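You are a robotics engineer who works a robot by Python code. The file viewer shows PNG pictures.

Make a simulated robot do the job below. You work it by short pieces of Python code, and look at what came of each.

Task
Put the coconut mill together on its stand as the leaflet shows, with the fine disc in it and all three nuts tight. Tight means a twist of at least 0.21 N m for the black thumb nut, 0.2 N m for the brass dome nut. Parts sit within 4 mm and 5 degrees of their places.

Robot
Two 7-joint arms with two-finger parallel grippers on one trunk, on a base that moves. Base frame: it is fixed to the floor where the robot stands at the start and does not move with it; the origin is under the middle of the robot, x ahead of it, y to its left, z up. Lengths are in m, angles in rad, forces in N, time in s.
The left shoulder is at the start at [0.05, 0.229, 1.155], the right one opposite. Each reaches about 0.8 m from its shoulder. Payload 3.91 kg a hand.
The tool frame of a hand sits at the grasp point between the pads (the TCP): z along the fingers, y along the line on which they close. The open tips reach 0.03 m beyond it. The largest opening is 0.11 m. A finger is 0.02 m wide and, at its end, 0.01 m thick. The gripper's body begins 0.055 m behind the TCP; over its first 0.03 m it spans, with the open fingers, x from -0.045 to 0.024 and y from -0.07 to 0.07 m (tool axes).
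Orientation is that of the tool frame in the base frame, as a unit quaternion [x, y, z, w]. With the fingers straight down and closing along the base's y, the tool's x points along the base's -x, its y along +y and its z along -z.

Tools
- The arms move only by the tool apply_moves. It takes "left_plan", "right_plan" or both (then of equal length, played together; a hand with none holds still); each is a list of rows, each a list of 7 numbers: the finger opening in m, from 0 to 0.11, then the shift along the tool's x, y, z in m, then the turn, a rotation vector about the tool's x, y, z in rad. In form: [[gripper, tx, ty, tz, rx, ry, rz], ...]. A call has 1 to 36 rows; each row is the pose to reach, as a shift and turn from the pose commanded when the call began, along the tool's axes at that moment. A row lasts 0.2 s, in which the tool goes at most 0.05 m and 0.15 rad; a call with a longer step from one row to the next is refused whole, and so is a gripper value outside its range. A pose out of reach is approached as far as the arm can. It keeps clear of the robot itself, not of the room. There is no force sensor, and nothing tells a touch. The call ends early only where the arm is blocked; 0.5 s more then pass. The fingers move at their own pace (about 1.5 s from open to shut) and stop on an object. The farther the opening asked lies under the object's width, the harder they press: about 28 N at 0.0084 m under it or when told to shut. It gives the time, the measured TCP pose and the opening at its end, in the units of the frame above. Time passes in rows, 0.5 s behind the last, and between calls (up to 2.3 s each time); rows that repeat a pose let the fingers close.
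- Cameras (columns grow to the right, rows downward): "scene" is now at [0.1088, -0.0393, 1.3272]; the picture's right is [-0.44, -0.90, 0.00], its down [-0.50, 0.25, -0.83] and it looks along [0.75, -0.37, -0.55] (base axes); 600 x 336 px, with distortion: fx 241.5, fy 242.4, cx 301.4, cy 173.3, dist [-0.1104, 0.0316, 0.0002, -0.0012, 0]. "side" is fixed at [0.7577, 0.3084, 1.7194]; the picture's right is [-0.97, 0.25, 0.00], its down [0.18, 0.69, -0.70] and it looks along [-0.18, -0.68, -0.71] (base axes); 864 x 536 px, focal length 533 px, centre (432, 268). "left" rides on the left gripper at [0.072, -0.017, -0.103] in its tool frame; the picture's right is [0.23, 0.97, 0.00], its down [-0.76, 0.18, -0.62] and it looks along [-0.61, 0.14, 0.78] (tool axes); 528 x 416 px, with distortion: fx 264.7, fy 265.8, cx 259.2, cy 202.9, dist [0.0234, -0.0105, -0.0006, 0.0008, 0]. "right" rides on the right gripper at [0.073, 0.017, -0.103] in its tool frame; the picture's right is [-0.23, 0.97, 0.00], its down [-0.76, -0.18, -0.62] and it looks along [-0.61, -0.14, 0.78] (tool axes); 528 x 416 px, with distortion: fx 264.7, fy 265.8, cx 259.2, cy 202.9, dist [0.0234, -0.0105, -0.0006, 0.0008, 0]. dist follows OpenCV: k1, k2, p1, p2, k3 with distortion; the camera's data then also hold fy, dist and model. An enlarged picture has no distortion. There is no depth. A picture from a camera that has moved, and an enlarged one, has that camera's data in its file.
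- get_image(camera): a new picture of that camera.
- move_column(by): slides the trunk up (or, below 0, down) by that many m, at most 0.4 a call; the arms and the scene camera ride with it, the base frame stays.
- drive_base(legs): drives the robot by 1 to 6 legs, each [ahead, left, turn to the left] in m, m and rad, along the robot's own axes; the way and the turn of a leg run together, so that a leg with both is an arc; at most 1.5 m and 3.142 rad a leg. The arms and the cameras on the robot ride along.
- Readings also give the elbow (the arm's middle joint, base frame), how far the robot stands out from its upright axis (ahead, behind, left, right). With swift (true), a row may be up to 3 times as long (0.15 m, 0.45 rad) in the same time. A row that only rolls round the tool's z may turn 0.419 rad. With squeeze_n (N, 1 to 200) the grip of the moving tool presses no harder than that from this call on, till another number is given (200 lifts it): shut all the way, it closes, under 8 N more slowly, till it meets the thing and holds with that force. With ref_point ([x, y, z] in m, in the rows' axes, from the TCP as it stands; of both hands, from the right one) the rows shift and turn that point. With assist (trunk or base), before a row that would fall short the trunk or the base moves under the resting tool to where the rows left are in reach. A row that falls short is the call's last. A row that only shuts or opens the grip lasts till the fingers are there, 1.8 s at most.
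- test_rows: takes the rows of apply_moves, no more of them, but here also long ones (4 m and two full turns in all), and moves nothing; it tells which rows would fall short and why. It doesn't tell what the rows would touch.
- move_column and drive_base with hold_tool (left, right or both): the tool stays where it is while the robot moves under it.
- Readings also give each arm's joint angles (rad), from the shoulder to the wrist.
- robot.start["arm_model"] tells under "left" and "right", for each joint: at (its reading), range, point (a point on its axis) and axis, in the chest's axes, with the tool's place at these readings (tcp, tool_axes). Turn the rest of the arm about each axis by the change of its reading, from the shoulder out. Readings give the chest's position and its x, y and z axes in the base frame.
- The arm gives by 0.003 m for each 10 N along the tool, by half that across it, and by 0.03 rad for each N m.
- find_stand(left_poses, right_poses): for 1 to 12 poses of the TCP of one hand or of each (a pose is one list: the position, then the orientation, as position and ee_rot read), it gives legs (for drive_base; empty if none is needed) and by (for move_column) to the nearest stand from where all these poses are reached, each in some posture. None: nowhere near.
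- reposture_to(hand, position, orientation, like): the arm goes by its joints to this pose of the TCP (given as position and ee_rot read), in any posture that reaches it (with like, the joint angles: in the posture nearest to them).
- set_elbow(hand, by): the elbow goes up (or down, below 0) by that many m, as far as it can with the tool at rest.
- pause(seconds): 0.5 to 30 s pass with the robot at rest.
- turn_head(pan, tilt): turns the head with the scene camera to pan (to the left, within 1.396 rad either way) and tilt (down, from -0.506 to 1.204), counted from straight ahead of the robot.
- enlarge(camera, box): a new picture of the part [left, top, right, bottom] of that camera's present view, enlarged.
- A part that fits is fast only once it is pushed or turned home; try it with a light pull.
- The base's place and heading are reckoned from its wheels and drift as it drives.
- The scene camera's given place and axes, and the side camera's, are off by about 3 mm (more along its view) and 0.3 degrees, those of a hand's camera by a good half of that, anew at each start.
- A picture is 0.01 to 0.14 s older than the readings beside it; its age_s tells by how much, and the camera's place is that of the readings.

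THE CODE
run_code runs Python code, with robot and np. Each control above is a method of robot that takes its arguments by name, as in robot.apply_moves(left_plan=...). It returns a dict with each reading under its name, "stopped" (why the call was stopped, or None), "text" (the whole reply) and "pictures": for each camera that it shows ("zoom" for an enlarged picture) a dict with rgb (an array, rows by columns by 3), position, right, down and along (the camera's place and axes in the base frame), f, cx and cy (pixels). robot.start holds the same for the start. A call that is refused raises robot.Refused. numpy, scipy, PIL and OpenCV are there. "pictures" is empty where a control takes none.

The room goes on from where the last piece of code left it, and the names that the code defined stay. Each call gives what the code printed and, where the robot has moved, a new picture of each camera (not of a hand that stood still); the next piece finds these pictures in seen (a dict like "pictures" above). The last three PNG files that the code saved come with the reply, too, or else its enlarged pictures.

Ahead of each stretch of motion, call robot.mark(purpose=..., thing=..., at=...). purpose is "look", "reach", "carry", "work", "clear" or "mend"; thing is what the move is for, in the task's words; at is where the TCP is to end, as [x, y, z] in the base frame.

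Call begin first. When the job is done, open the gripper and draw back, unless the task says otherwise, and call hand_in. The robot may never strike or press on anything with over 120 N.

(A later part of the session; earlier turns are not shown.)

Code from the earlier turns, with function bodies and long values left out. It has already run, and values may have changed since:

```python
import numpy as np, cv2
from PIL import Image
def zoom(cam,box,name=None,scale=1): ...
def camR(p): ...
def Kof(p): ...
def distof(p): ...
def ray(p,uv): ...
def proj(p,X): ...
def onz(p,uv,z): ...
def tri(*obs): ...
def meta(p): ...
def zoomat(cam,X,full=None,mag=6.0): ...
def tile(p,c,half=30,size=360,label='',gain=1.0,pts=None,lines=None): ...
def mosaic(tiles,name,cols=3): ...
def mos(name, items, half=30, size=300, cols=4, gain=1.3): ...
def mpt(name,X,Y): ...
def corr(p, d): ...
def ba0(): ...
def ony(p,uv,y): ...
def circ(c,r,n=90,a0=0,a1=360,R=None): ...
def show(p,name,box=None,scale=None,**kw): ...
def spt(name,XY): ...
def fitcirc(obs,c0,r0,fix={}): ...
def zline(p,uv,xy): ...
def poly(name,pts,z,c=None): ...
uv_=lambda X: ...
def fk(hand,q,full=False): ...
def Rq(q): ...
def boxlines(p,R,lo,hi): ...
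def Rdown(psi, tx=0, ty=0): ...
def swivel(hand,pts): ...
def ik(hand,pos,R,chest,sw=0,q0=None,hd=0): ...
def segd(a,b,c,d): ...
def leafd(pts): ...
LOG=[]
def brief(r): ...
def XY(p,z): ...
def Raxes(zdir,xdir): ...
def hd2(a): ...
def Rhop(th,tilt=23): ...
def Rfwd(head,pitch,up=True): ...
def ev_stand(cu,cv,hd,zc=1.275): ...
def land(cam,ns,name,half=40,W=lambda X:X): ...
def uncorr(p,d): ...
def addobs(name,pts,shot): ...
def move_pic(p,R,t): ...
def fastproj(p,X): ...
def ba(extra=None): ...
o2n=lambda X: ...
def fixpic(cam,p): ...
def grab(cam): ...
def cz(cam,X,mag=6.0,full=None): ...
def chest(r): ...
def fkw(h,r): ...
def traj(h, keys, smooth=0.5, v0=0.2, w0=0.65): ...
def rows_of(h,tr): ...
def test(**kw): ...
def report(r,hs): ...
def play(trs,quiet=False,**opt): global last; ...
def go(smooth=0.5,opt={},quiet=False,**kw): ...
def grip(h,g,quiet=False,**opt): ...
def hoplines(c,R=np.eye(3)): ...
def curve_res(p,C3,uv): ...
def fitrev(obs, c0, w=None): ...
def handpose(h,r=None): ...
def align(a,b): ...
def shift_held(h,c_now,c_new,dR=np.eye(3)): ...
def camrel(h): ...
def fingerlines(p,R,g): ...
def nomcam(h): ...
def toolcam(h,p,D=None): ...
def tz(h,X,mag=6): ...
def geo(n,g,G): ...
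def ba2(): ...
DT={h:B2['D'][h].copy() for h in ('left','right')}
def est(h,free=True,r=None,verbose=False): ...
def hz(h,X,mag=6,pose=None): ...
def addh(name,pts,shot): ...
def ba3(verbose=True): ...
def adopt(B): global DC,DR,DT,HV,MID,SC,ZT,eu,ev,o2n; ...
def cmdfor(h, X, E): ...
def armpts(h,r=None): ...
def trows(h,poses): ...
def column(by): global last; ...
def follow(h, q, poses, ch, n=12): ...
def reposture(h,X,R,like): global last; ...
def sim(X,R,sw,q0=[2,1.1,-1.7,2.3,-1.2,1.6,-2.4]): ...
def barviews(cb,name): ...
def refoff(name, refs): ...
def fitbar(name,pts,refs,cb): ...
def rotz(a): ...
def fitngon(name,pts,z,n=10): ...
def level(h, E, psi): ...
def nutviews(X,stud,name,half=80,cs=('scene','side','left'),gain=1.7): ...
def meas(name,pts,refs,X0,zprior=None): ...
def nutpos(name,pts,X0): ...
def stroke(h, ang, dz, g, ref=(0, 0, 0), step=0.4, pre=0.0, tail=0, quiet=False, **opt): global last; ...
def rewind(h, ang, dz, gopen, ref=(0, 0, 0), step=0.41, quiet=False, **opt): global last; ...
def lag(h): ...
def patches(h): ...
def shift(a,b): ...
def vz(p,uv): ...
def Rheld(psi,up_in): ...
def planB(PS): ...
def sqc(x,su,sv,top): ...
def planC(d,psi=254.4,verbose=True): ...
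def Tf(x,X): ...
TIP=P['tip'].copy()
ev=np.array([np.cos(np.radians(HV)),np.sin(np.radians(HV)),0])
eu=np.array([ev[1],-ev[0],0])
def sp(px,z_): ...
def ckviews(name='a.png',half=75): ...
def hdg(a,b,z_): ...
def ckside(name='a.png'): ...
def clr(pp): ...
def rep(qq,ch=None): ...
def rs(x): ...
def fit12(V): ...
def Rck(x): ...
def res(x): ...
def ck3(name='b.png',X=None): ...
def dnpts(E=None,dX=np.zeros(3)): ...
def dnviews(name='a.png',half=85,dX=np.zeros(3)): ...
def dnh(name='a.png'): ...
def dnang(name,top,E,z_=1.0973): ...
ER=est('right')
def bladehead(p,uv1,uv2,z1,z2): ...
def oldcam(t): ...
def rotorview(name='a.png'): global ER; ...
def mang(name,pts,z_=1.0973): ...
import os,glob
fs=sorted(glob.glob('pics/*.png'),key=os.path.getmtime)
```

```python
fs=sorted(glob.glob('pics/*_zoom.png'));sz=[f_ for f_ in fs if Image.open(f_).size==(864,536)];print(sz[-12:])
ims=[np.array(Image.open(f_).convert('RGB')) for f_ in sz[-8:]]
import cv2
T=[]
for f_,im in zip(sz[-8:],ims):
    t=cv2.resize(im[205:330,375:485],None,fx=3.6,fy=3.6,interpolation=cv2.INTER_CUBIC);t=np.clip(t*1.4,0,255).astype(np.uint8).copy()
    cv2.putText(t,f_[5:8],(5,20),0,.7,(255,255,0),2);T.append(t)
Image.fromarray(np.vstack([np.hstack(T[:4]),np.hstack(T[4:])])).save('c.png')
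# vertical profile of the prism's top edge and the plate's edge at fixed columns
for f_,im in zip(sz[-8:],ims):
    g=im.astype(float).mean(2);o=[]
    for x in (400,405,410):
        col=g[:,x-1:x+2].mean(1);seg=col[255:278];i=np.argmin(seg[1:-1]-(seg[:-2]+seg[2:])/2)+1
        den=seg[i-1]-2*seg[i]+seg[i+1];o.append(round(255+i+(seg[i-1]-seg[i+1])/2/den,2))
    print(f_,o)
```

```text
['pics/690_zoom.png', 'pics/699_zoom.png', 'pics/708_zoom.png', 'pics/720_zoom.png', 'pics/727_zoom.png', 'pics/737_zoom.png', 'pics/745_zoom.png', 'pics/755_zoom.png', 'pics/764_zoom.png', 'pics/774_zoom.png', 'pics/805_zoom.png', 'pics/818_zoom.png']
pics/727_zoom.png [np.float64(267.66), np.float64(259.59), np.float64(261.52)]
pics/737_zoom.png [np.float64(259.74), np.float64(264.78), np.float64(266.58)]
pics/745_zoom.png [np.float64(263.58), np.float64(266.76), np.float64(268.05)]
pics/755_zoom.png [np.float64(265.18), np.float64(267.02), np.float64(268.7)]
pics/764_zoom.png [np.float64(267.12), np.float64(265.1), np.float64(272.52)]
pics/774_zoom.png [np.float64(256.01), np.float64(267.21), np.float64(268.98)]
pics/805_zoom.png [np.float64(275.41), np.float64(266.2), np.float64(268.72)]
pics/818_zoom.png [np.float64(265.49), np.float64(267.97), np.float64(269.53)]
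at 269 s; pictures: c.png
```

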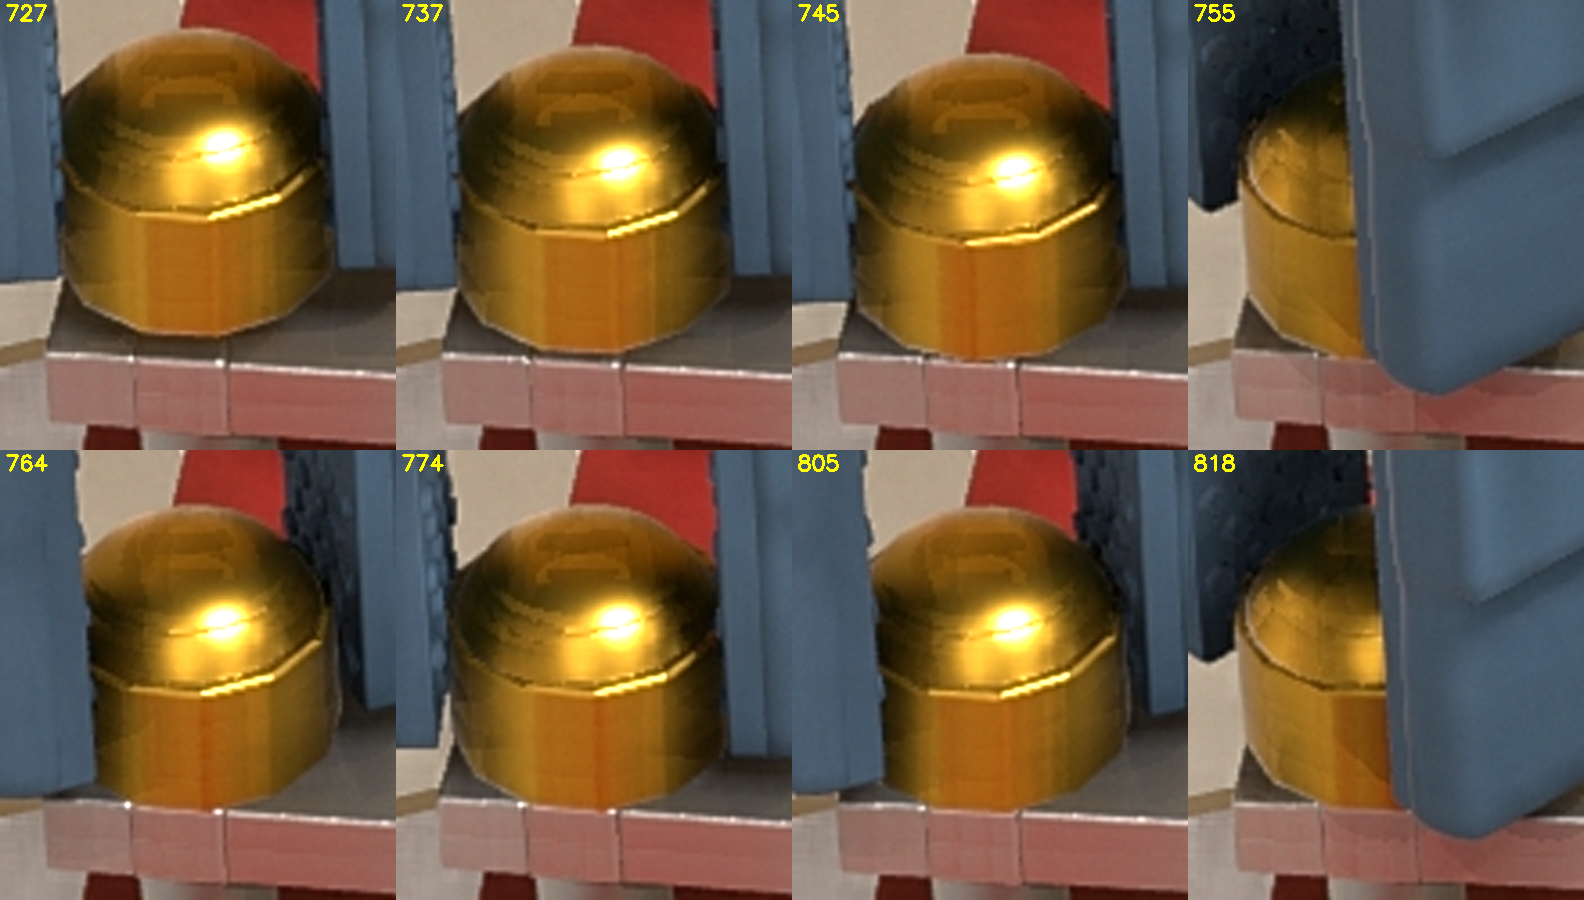

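```python
stroke('right',np.radians(-185),-.0001,0.0,step=.3)
l1=lag('right')
EL=est('left',False,verbose=True)
rotorview();print(np.degrees(np.arctan2(ER[1][1,0],ER[1][0,0]))%360)
dnh('b.png')
```

```text
right t 271.6 pos [ 0.6185 -0.4658  1.1175] read-cmd mm [0.4 0.2 0.4] fk-cmd [-1.3  0.5  0.5] rot mrad [ 1.9 -3.5  3.8] fkrot [ 2.3 -2.1  2.5] 
   grip 0.0239 q [ 1.868  0.897 -1.815  1.998 -1.408  1.487 -2.653] elbow [ 0.4592 -0.7187  1.3296] chest [ 0.2042 -0.2612  1.273 ]
lag mrad [3.8 2.5 5.1] mean 3.8
[[ 1.1 -0.7  0.1 -3.8 -2.3 -4.3]
 [ 0.2 -0.5  0.9 -3.3 -2.2 -5.3]
 [ 1.2 -0.4 -1.2 -2.  -3.6 -6.2]]
213.71816313918399
at 272 s; pictures: scene, right, left, side, a.png, b.png
```

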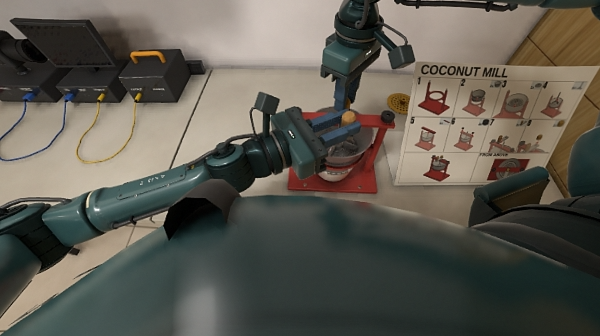

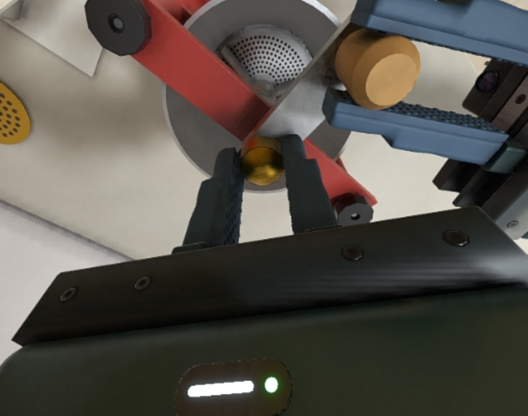

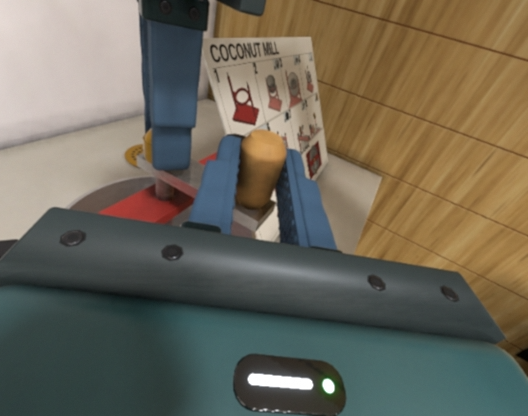

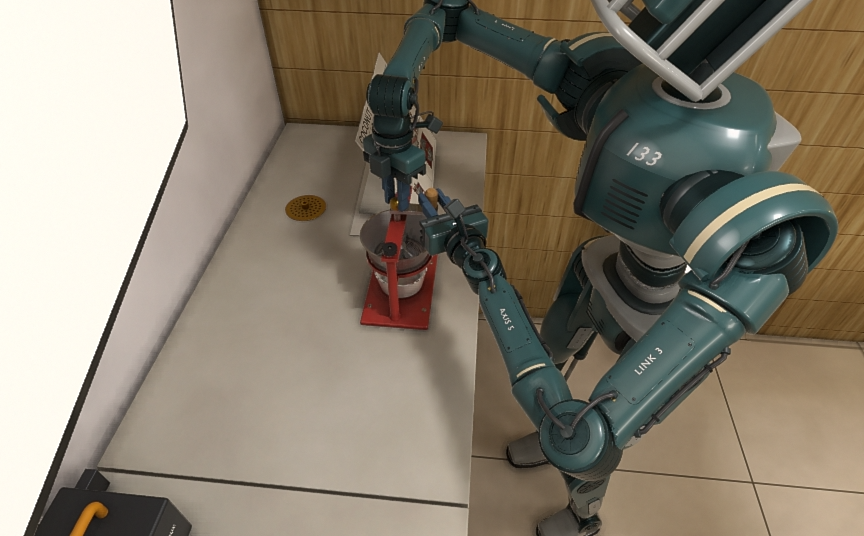

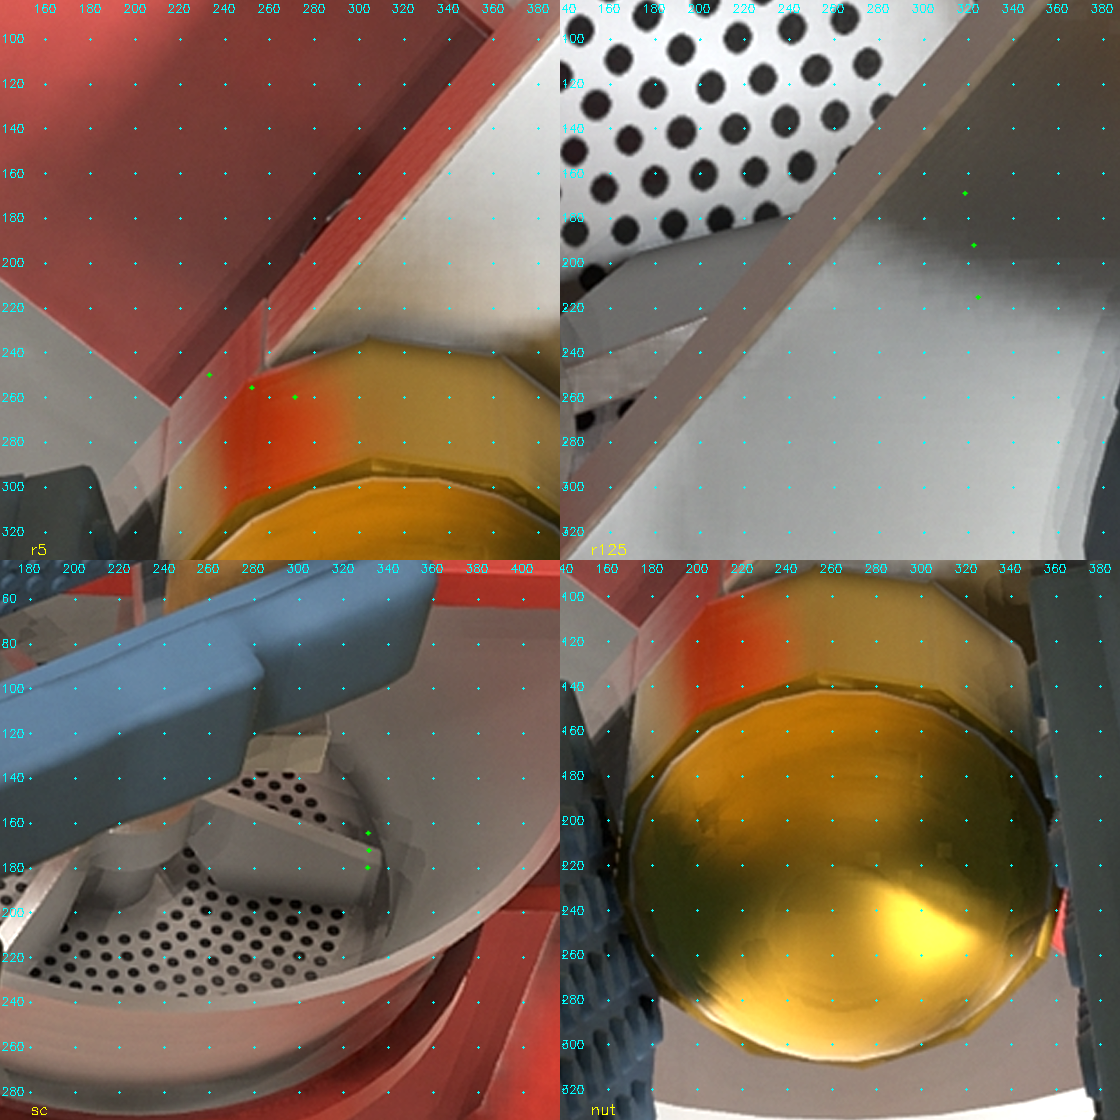

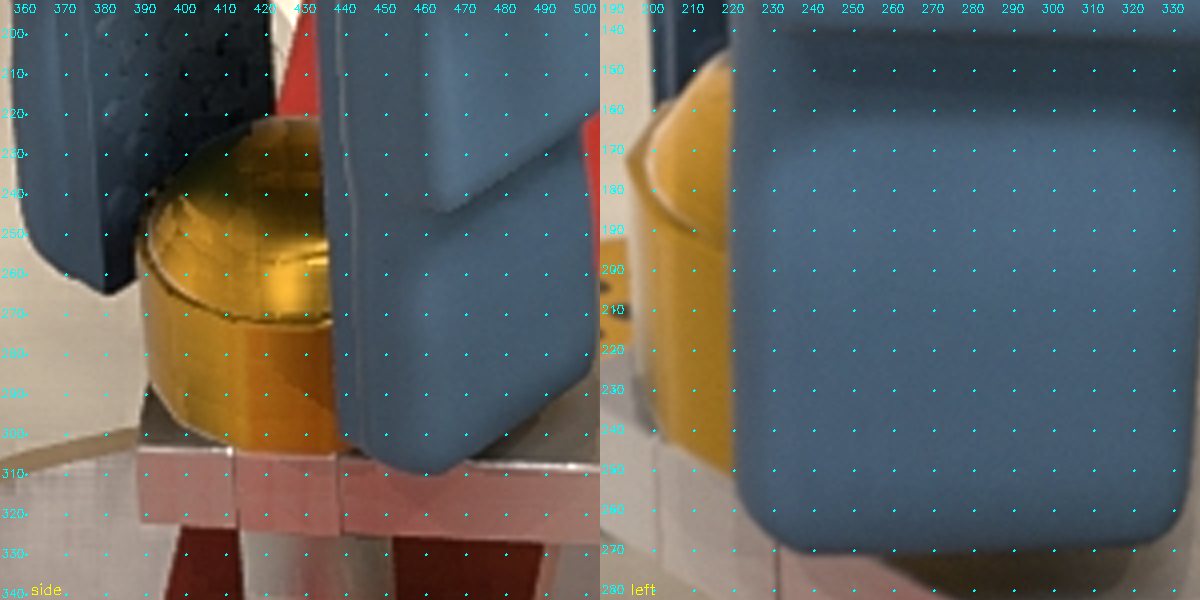

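```python
mang('a.png',[(817,670),(933,682),(702,712),(628,794),(657,990),(748,1054),(862,1068),(970,1036),(1044,957)])
X=XY(TIP,1.084)-eu*.025;z=hz('right',X,2.6,ER);show(z,'c.png',gain=1.5)
X=XY(TIP,.972)+hd2(244)*.025;z=hz('right',X,4,ER);show(z,'b.png',gain=1.3,pts=proj(z,[XY(TIP,.972)+hd2(245+d)*.0455 for d in(-5,0,5)]))
```

```text
[ 0.6179 -0.4651  0.0124] vertex 26.7 res 0.41
at 272 s; pictures: c.png, b.png
```

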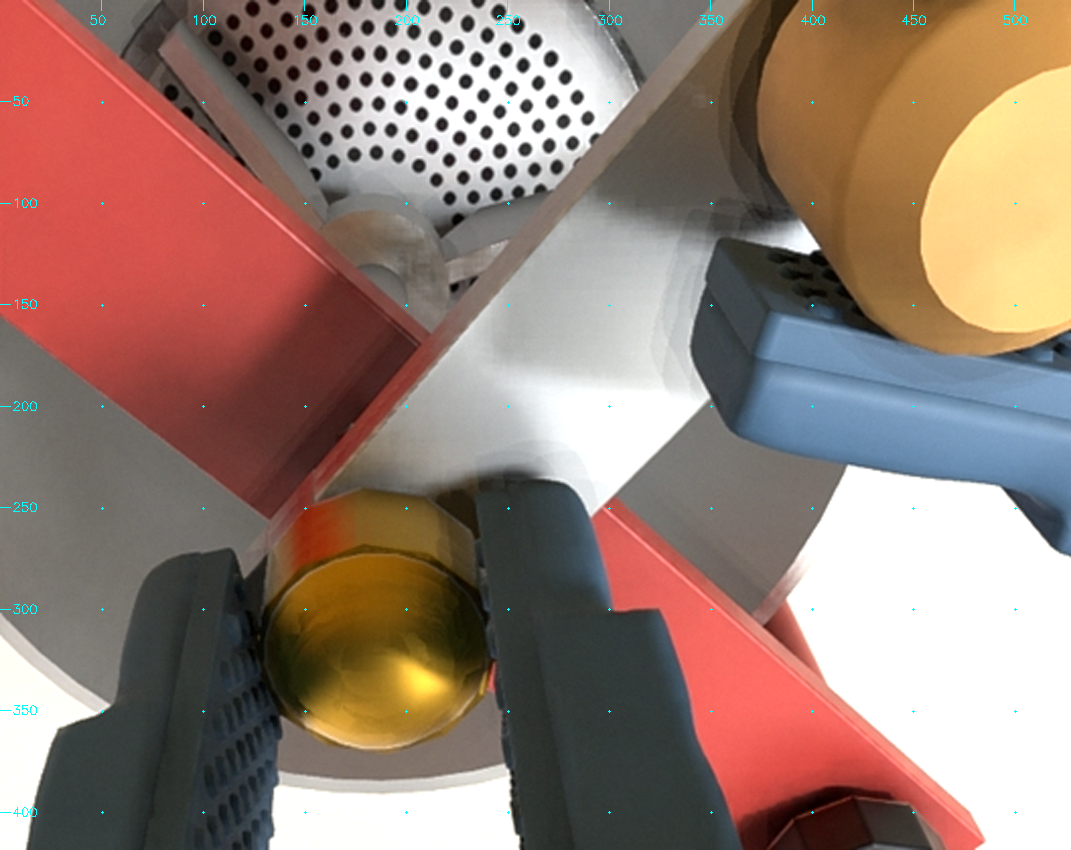

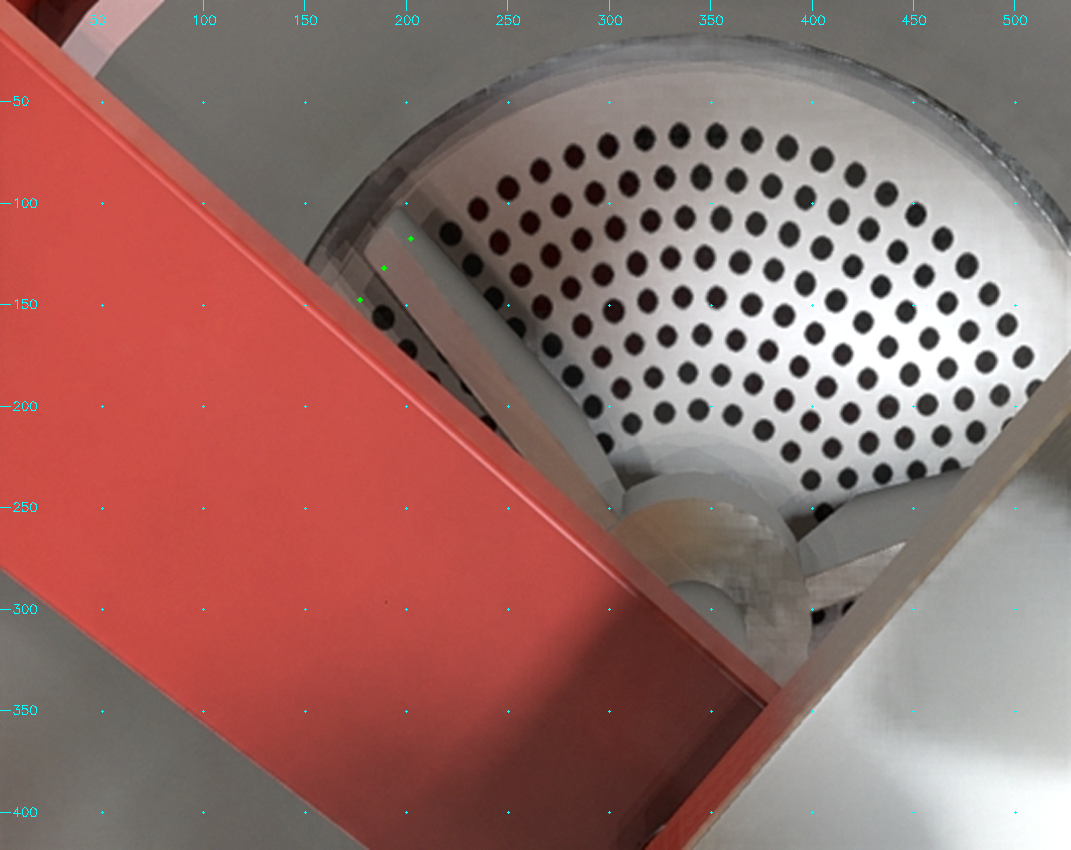

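```python
fs=sorted(glob.glob('pics/*_zoom.png'));sc=[f_ for f_ in fs if Image.open(f_).size[0]==600 and int(f_[5:8])>600];print(sc)
print(Image.open(sc[-1]).info)
T=[]
for f_ in sc[-20:]:
    t=np.array(Image.open(f_).convert('RGB').resize((360,200))).copy();cv2.putText(t,f_[5:8],(5,20),0,.7,(255,255,0),2);T.append(t)
while len(T)%4:T.append(T[0]*0)
Image.fromarray(np.vstack([np.hstack(T[i:i+4]) for i in range(0,len(T),4)])).save('c.png')
```

```text
['pics/609_zoom.png', 'pics/618_zoom.png', 'pics/627_zoom.png', 'pics/634_zoom.png', 'pics/659_zoom.png', 'pics/676_zoom.png', 'pics/686_zoom.png', 'pics/692_zoom.png', 'pics/701_zoom.png', 'pics/710_zoom.png', 'pics/722_zoom.png', 'pics/785_zoom.png', 'pics/790_zoom.png', 'pics/801_zoom.png', 'pics/815_zoom.png', 'pics/828_zoom.png']
{}
at 272 s; pictures: c.png
```

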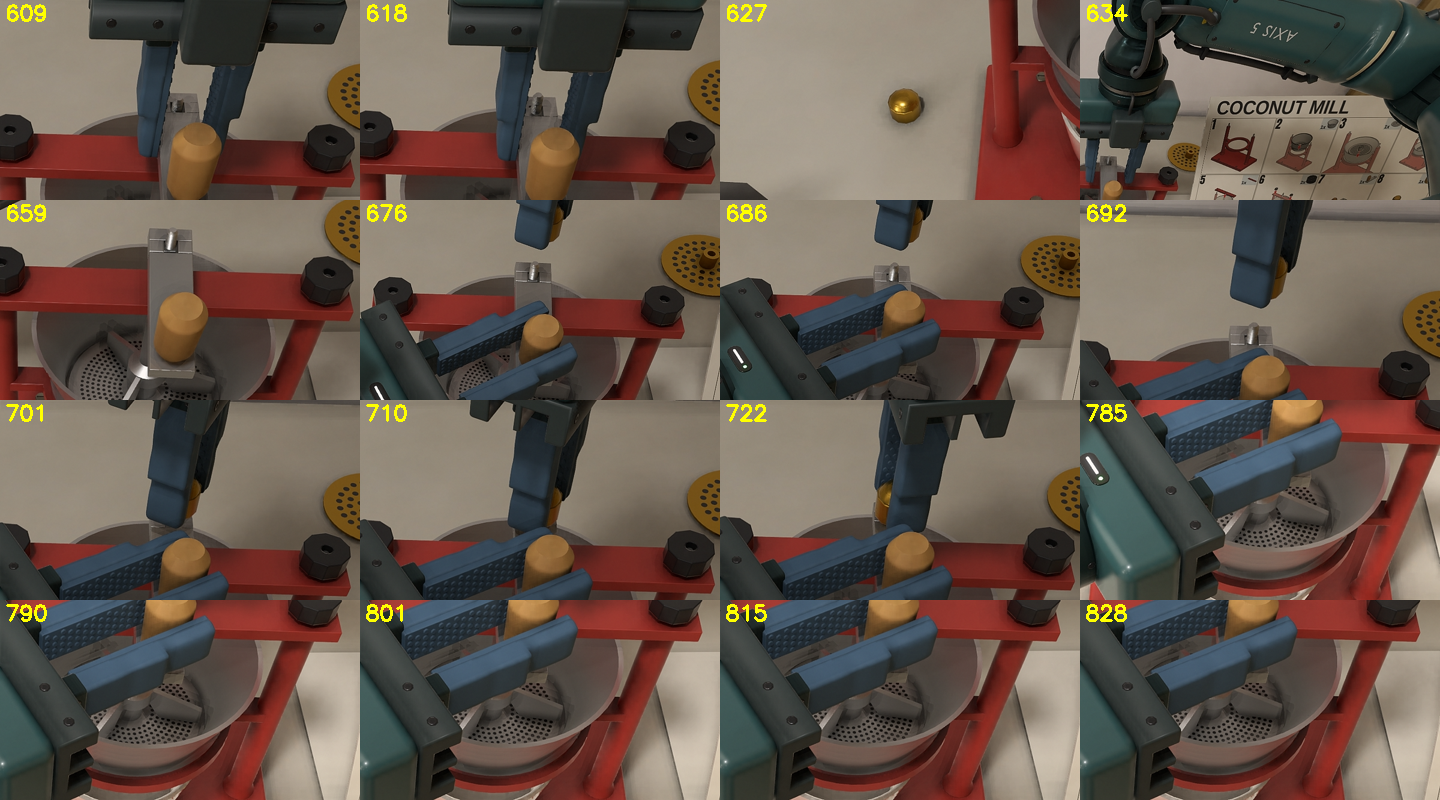

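```python
fr=sorted(glob.glob('pics/*_right.png'));print([f_[5:8] for f_ in fr if int(f_[5:8])>560])
im=Image.open(fr[-1]);im.load();print(im.info, getattr(im,'text',None))
print([f_ for f_ in os.listdir('pics') if not f_.endswith('.png')][:10])
zs=[f_ for f_ in sorted(glob.glob('pics/*_zoom.png')) if int(f_[5:8])>670 and Image.open(f_).size[0]==528];print([f_[5:8] for f_ in zs])
```

```text
['563', '565', '567', '570', '574', '576', '578', '586', '594', '601', '603', '610', '612', '619', '624', '625', '641', '643', '646', '649', '654', '661', '663', '668', '678', '681', '688', '696', '704', '706', '713', '716', '717', '725', '731', '734', '739', '742', '747', '749', '751', '753', '758', '760', '762', '767', '768', '770', '772', '777', '779', '781', '782', '786', '793', '795', '797', '803', '809', '811', '820', '822', '824', '833']
{} {}
['222_right.json', '321_left.json', '576_scene.json', '831_zoom.json', '438_right.json', '374_scene.json', '050_zoom.json', '511_scene.json', '351_scene.json', '403_right.json']
['674', '677', '684', '687', '693', '694', '702', '703', '711', '712', '723', '724', '728', '738', '746', '756', '757', '765', '766', '775', '776', '783', '787', '788', '791', '798', '799', '802', '806', '807', '812', '813', '816', '819', '825', '826', '829', '832', '834', '835']
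at 272 s; pictures: none, as the robot has not moved
```

```python
import json
print(open('pics/831_zoom.json').read()[:700])
z=grab('right');print({k:(v if k!='rgb' else None) for k,v in z.items()})
```

```text
{"position": [0.7577, 0.3084, 1.7194], "right": [-0.9676, 0.2526, 0.0], "down": [0.1805, 0.6914, -0.6995], "along": [-0.1767, -0.6768, -0.7146], "f": 3196.9, "cx": 642.0, "cy": 649.0, "age_s": 0.031}
{'position': array([ 0.5474, -0.491 ,  1.2223]), 'right': array([-0.3518,  0.9361, -0.0011]), 'down': array([0.7314, 0.2756, 0.6239]), 'along': array([ 0.5843,  0.2186, -0.7815]), 'f': 264.7, 'cx': 259.2, 'cy': 202.9, 'fy': 265.8, 'dist': array([ 0.0234, -0.0105, -0.0006,  0.0008,  0.    ]), 'model': 'radial', 'age_s': 0.018, 'rgb': None}
at 272 s; pictures: none, as the robot has not moved
```

```python
def loadpic(f_,h='right'):
    d=json.load(open(f_[:-4]+'.json'));p={k:(np.array(v) if isinstance(v,list) else v) for k,v in d.items()};p['rgb']=np.array(Image.open(f_).convert('RGB'))
    return corr(p,DT[h])
def topview(p,zf,R=.06,n=480):
    g=np.linspace(R,-R,n);U,V=np.meshgrid(g,g,indexing='ij');r=np.hypot(U,V)
    X=XY(TIP,0)+U[...,None]*eu+V[...,None]*ev;X[...,2]=zf(r)
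    uv=proj(p,X.reshape(-1,3)).reshape(n,n,2).astype(np.float32)
    t=cv2.remap(p['rgb'],uv[...,0],uv[...,1],cv2.INTER_CUBIC);t=np.clip(t*1.3,0,255).astype(np.uint8).copy()
    for a in (10.8,130.8,250.8):
        for d,c_ in ((0,(0,255,0)),(-7.5,(255,255,0))):
            for rr in np.arange(.015,.056,.005):
                w=hd2(a+d)*rr;cv2.circle(t,(int(round((R-w@ev)/2/R*(n-1))),int(round((R-w@eu)/2/R*(n-1)))),1,c_,-1)
    return t
zf=lambda r:.9735+(.046-r)*.25
T=[]
for k in ('563','619','668','696','717','753','782','797','811','824'):
    t=topview(loadpic('pics/%s_right.png'%k),zf,n=380);cv2.putText(t,k,(5,20),0,.7,(0,255,255),2);T.append(t)
while len(T)%4:T.append(T[0]*0)
Image.fromarray(np.vstack([np.hstack(T[i:i+4]) for i in range(0,len(T),4)])).save('c.png')
```

```text
at 272 s; pictures: c.png
```

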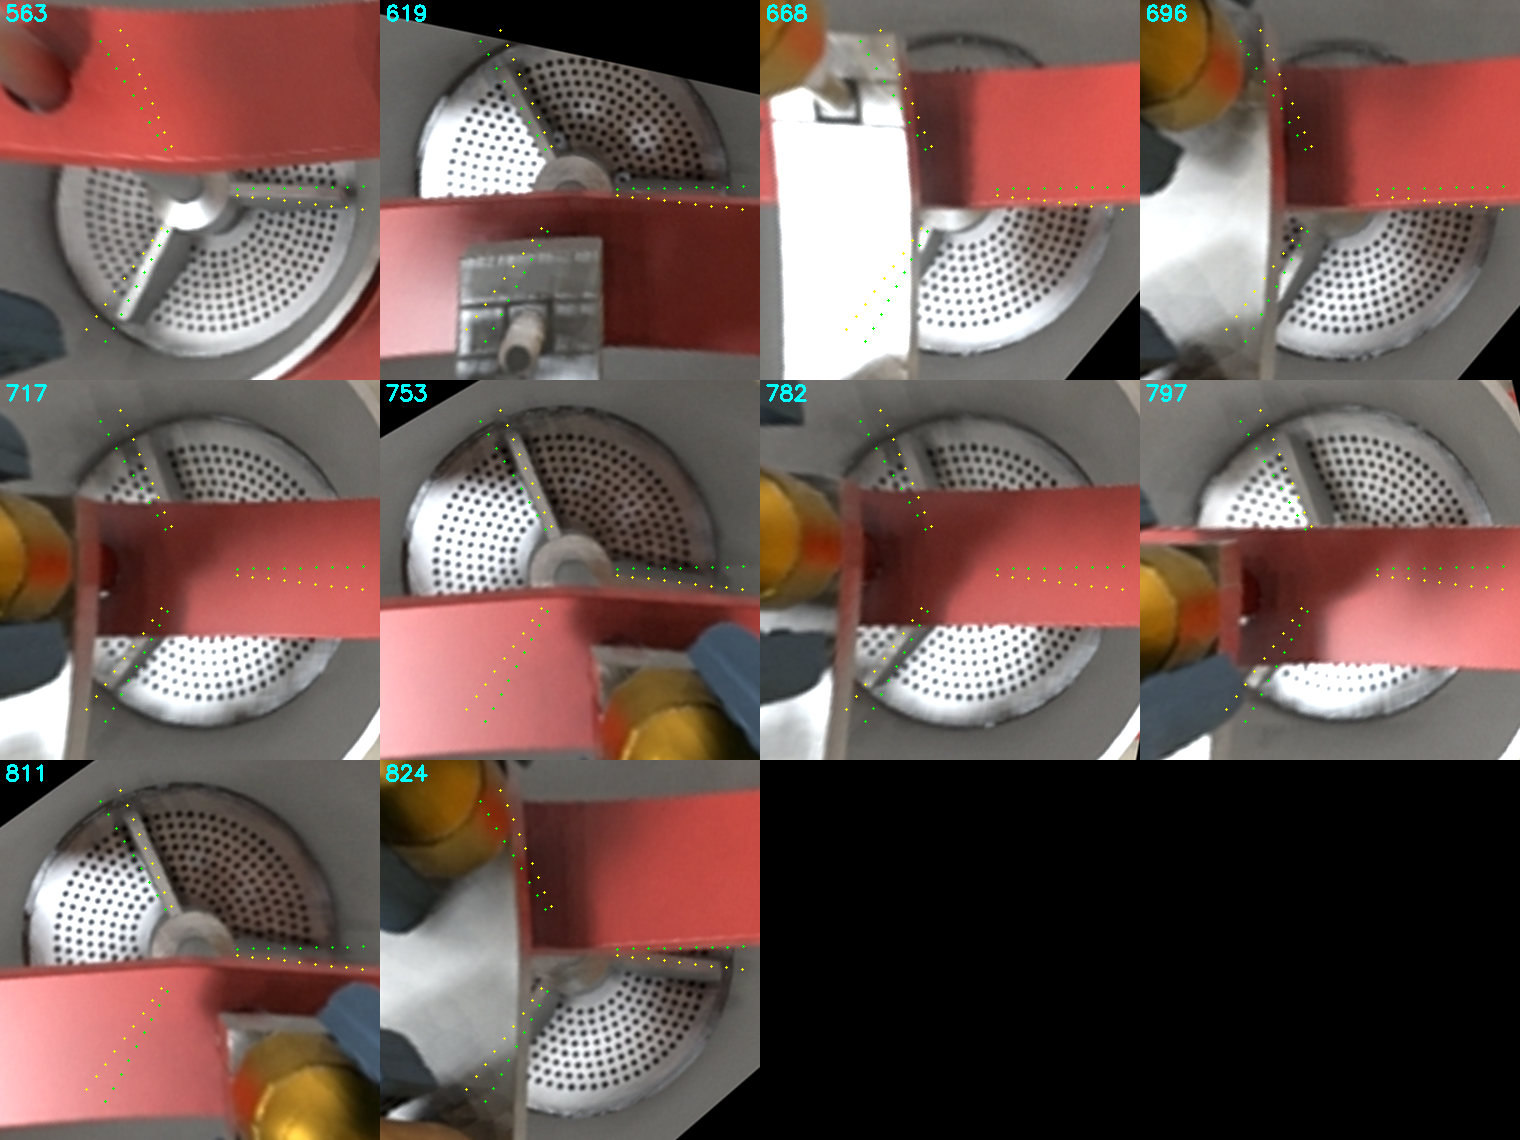

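```python
def loadsc(k):
    d=json.load(open('pics/%s_zoom.json'%k));p={k_:(np.array(v) if isinstance(v,list) else v) for k_,v in d.items()};p['rgb']=np.array(Image.open('pics/%s_zoom.png'%k).convert('RGB'))
    return fixpic('scene',p)
def planeview(p,c,hw,hh,n=14000):
    us=np.arange(hh,-hh,-1/n);vs=np.arange(hw,-hw,-1/n);U,V=np.meshgrid(us,vs,indexing='ij')
    X=c+U[...,None]*eu+V[...,None]*ev
    uv=proj(p,X.reshape(-1,3)).reshape(*U.shape,2).astype(np.float32)
    return np.clip(cv2.remap(p['rgb'],uv[...,0],uv[...,1],cv2.INTER_CUBIC)*2.0,0,255).astype(np.uint8).copy()
c=XY(TIP,.9725)-ev*.028-eu*.003;T=[]
for k in ('659','686','790','828'):
    t=planeview(loadsc(k),c,.026,.018);cv2.putText(t,k,(5,20),0,.7,(0,255,255),2)
    for y in range(0,t.shape[0],50):
        for x in range(0,t.shape[1],50): t[y:y+2,x:x+2]=(0,255,255)
    T.append(t)
Image.fromarray(np.vstack([np.hstack(T[:2]),np.hstack(T[2:])])).save('c.png');print(T[0].shape)
```

```text
(504, 728, 3)
at 272 s; pictures: c.png
```

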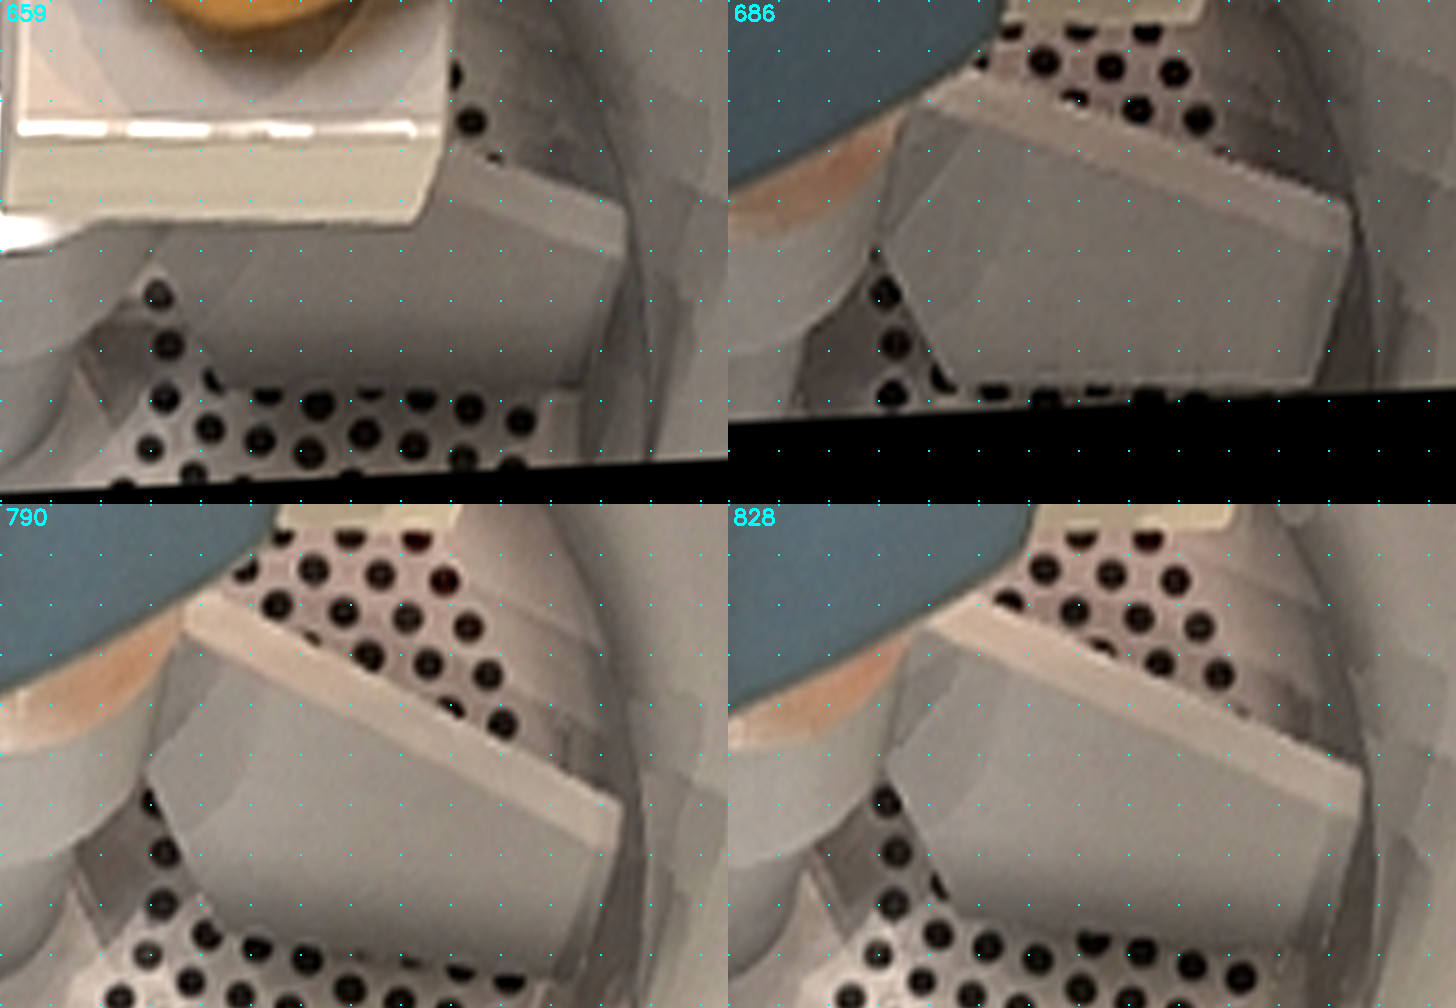

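```python
T=[]
c=XY(TIP,.9725)-ev*.032-eu*.002
for k in ('790','801','815','828'):
    t=planeview(loadsc(k),c,.019,.019,n=18000);cv2.putText(t,k,(5,20),0,.7,(0,255,255),2)
    T.append(t)
Image.fromarray(np.vstack([np.hstack(T[:2]),np.hstack(T[2:])])).save('c.png');print(T[0].shape)
G0=cv2.cvtColor(T[0],cv2.COLOR_RGB2GRAY).astype(np.float32)
def mt(G,box):
    x0,y0,x1,y1=box;tp=G0[y0:y1,x0:x1];m=cv2.matchTemplate(G,tp,cv2.TM_CCOEFF_NORMED);_,v,_,l=cv2.minMaxLoc(m);return (l[0]-x0,l[1]-y0,round(v,2))
np.save('T0.npy',G0)
```

```text
(684, 684, 3)
at 272 s; pictures: c.png
```

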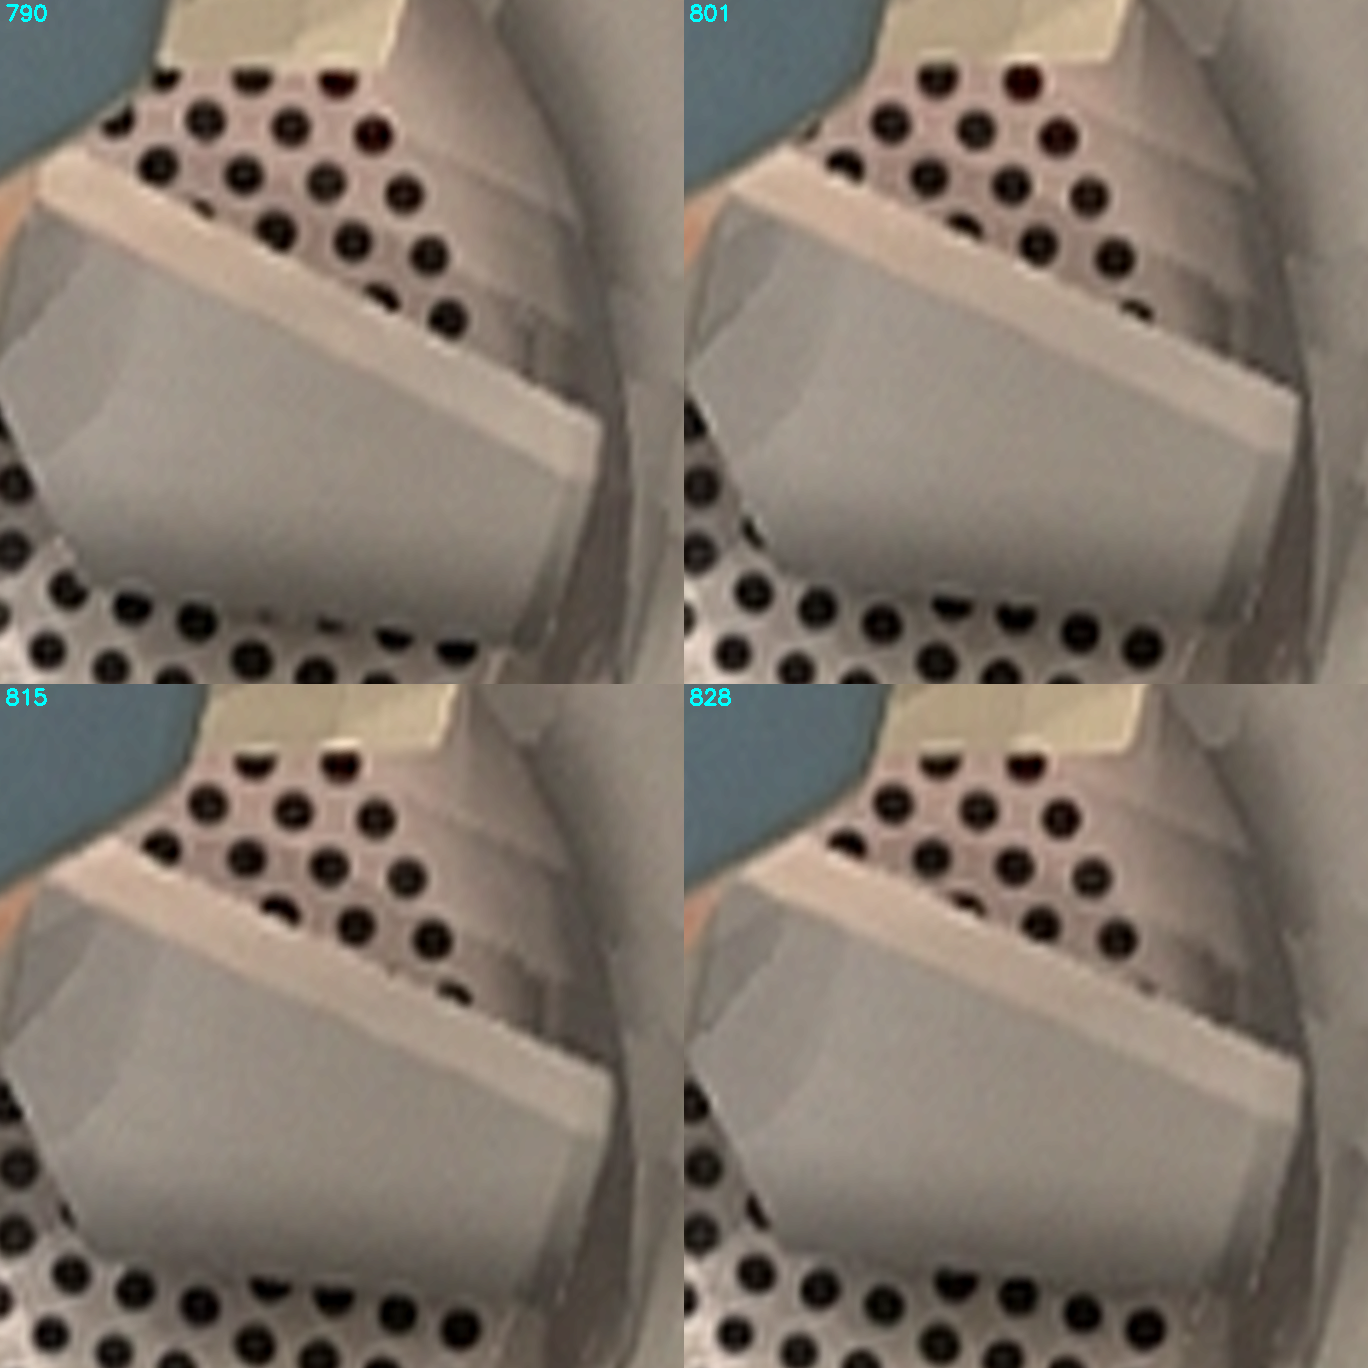

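```python
def relview(keys,name='c.png'):
    global RV
    RV.append(cz('scene',XY(TIP,.972)+hd2(245)*.03));c=XY(TIP,.9725)-ev*.032-eu*.002
    T=[planeview(RV[i],c,.019,.019,n=18000) for i in keys]
    Image.fromarray(np.hstack(T)).save(name)
RV=[loadsc('828')]
rewind('right',np.radians(-31),0.,.033,quiet=True)
l0=lag('right')
stroke('right',np.radians(-7),0.,0.0,step=.06,quiet=True)
l1=lag('right');RV.append(cz('scene',XY(TIP,.972)+hd2(245)*.03))
last=robot.pause(seconds=6);LOG.append(last)
l2=lag('right');print(last['right_gripper_width'])
relview([1,2])
```

```text
lag mrad [2.4 0.8 1.9] mean 1.7
lag mrad [-15.6 -15.8 -15.6] mean -15.7
lag mrad [-13.6 -11.8 -12.2] mean -12.5
0.0227
at 281 s; pictures: scene, right, left, side, c.png
```

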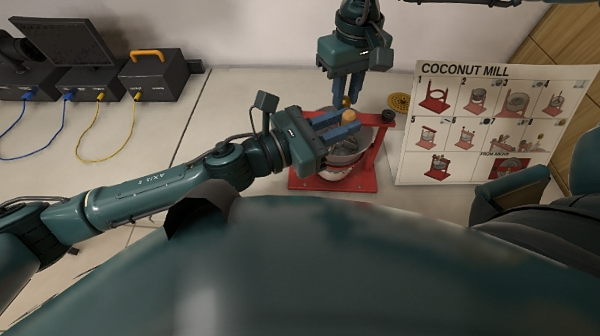

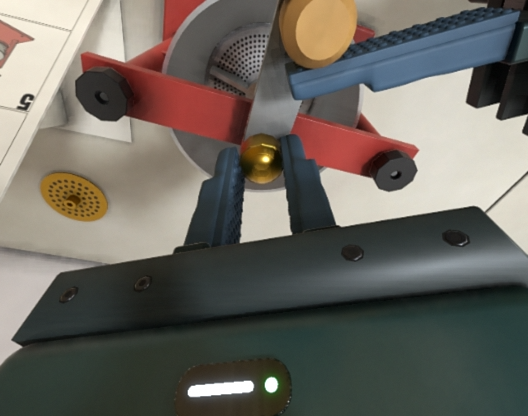

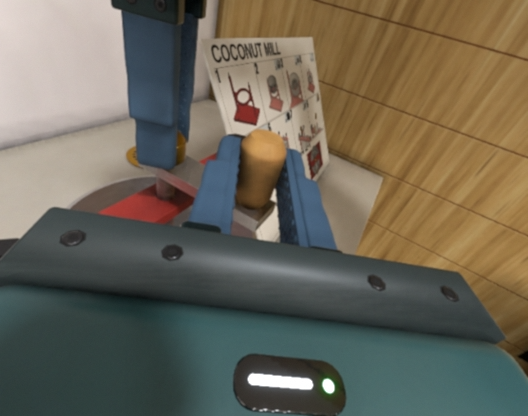

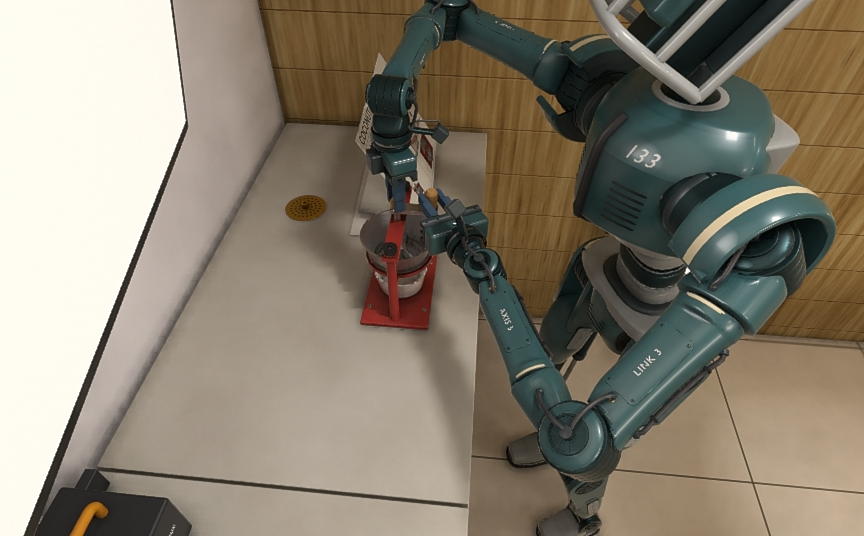

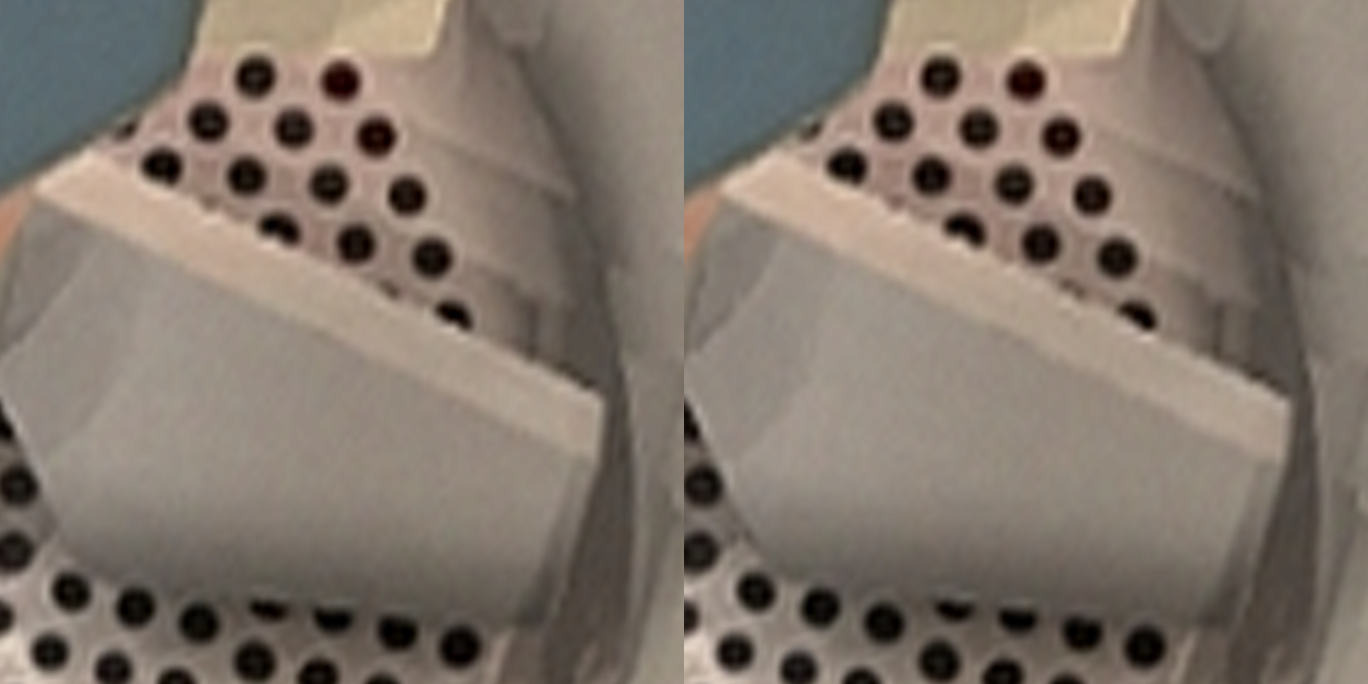

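```python
robot.mark(purpose='work',thing='brass dome nut',at=[0.618,-0.466,1.117])
stroke('right',np.radians(-0+17),0.,0.0,step=.1,quiet=True)
l1=lag('right');print(last['right_gripper_width'])
ER=est('right',False);z=tz('right',[0,0,.02],4);show(z,'b.png',gain=1.3)
grip('right',.033,quiet=True);l2=lag('right');print('spring back N m',(l1-l2)/30)
ER=est('right',False);EL=est('left',False,verbose=True)
relview([2,3]);z=hz('right',XY(TIP,1.084)-eu*.025,2.2,ER);show(z,'a.png',gain=1.4)
```

```text
lag mrad [6.8 5.9 8. ] mean 6.9
0.0232
lag mrad [-3.2 -1.1 -0.4] mean -1.6
spring back N m 0.2829725652933302
[[ 1.   1.7  0.1 -3.6 -4.3  1.7]
 [ 1.2  1.6  1.9 -4.2 -2.6  2.9]
 [ 2.4  1.  -0.3 -4.7 -5.4  2.6]]
at 282 s; pictures: scene, right, left, side, b.png, c.png, a.png
```

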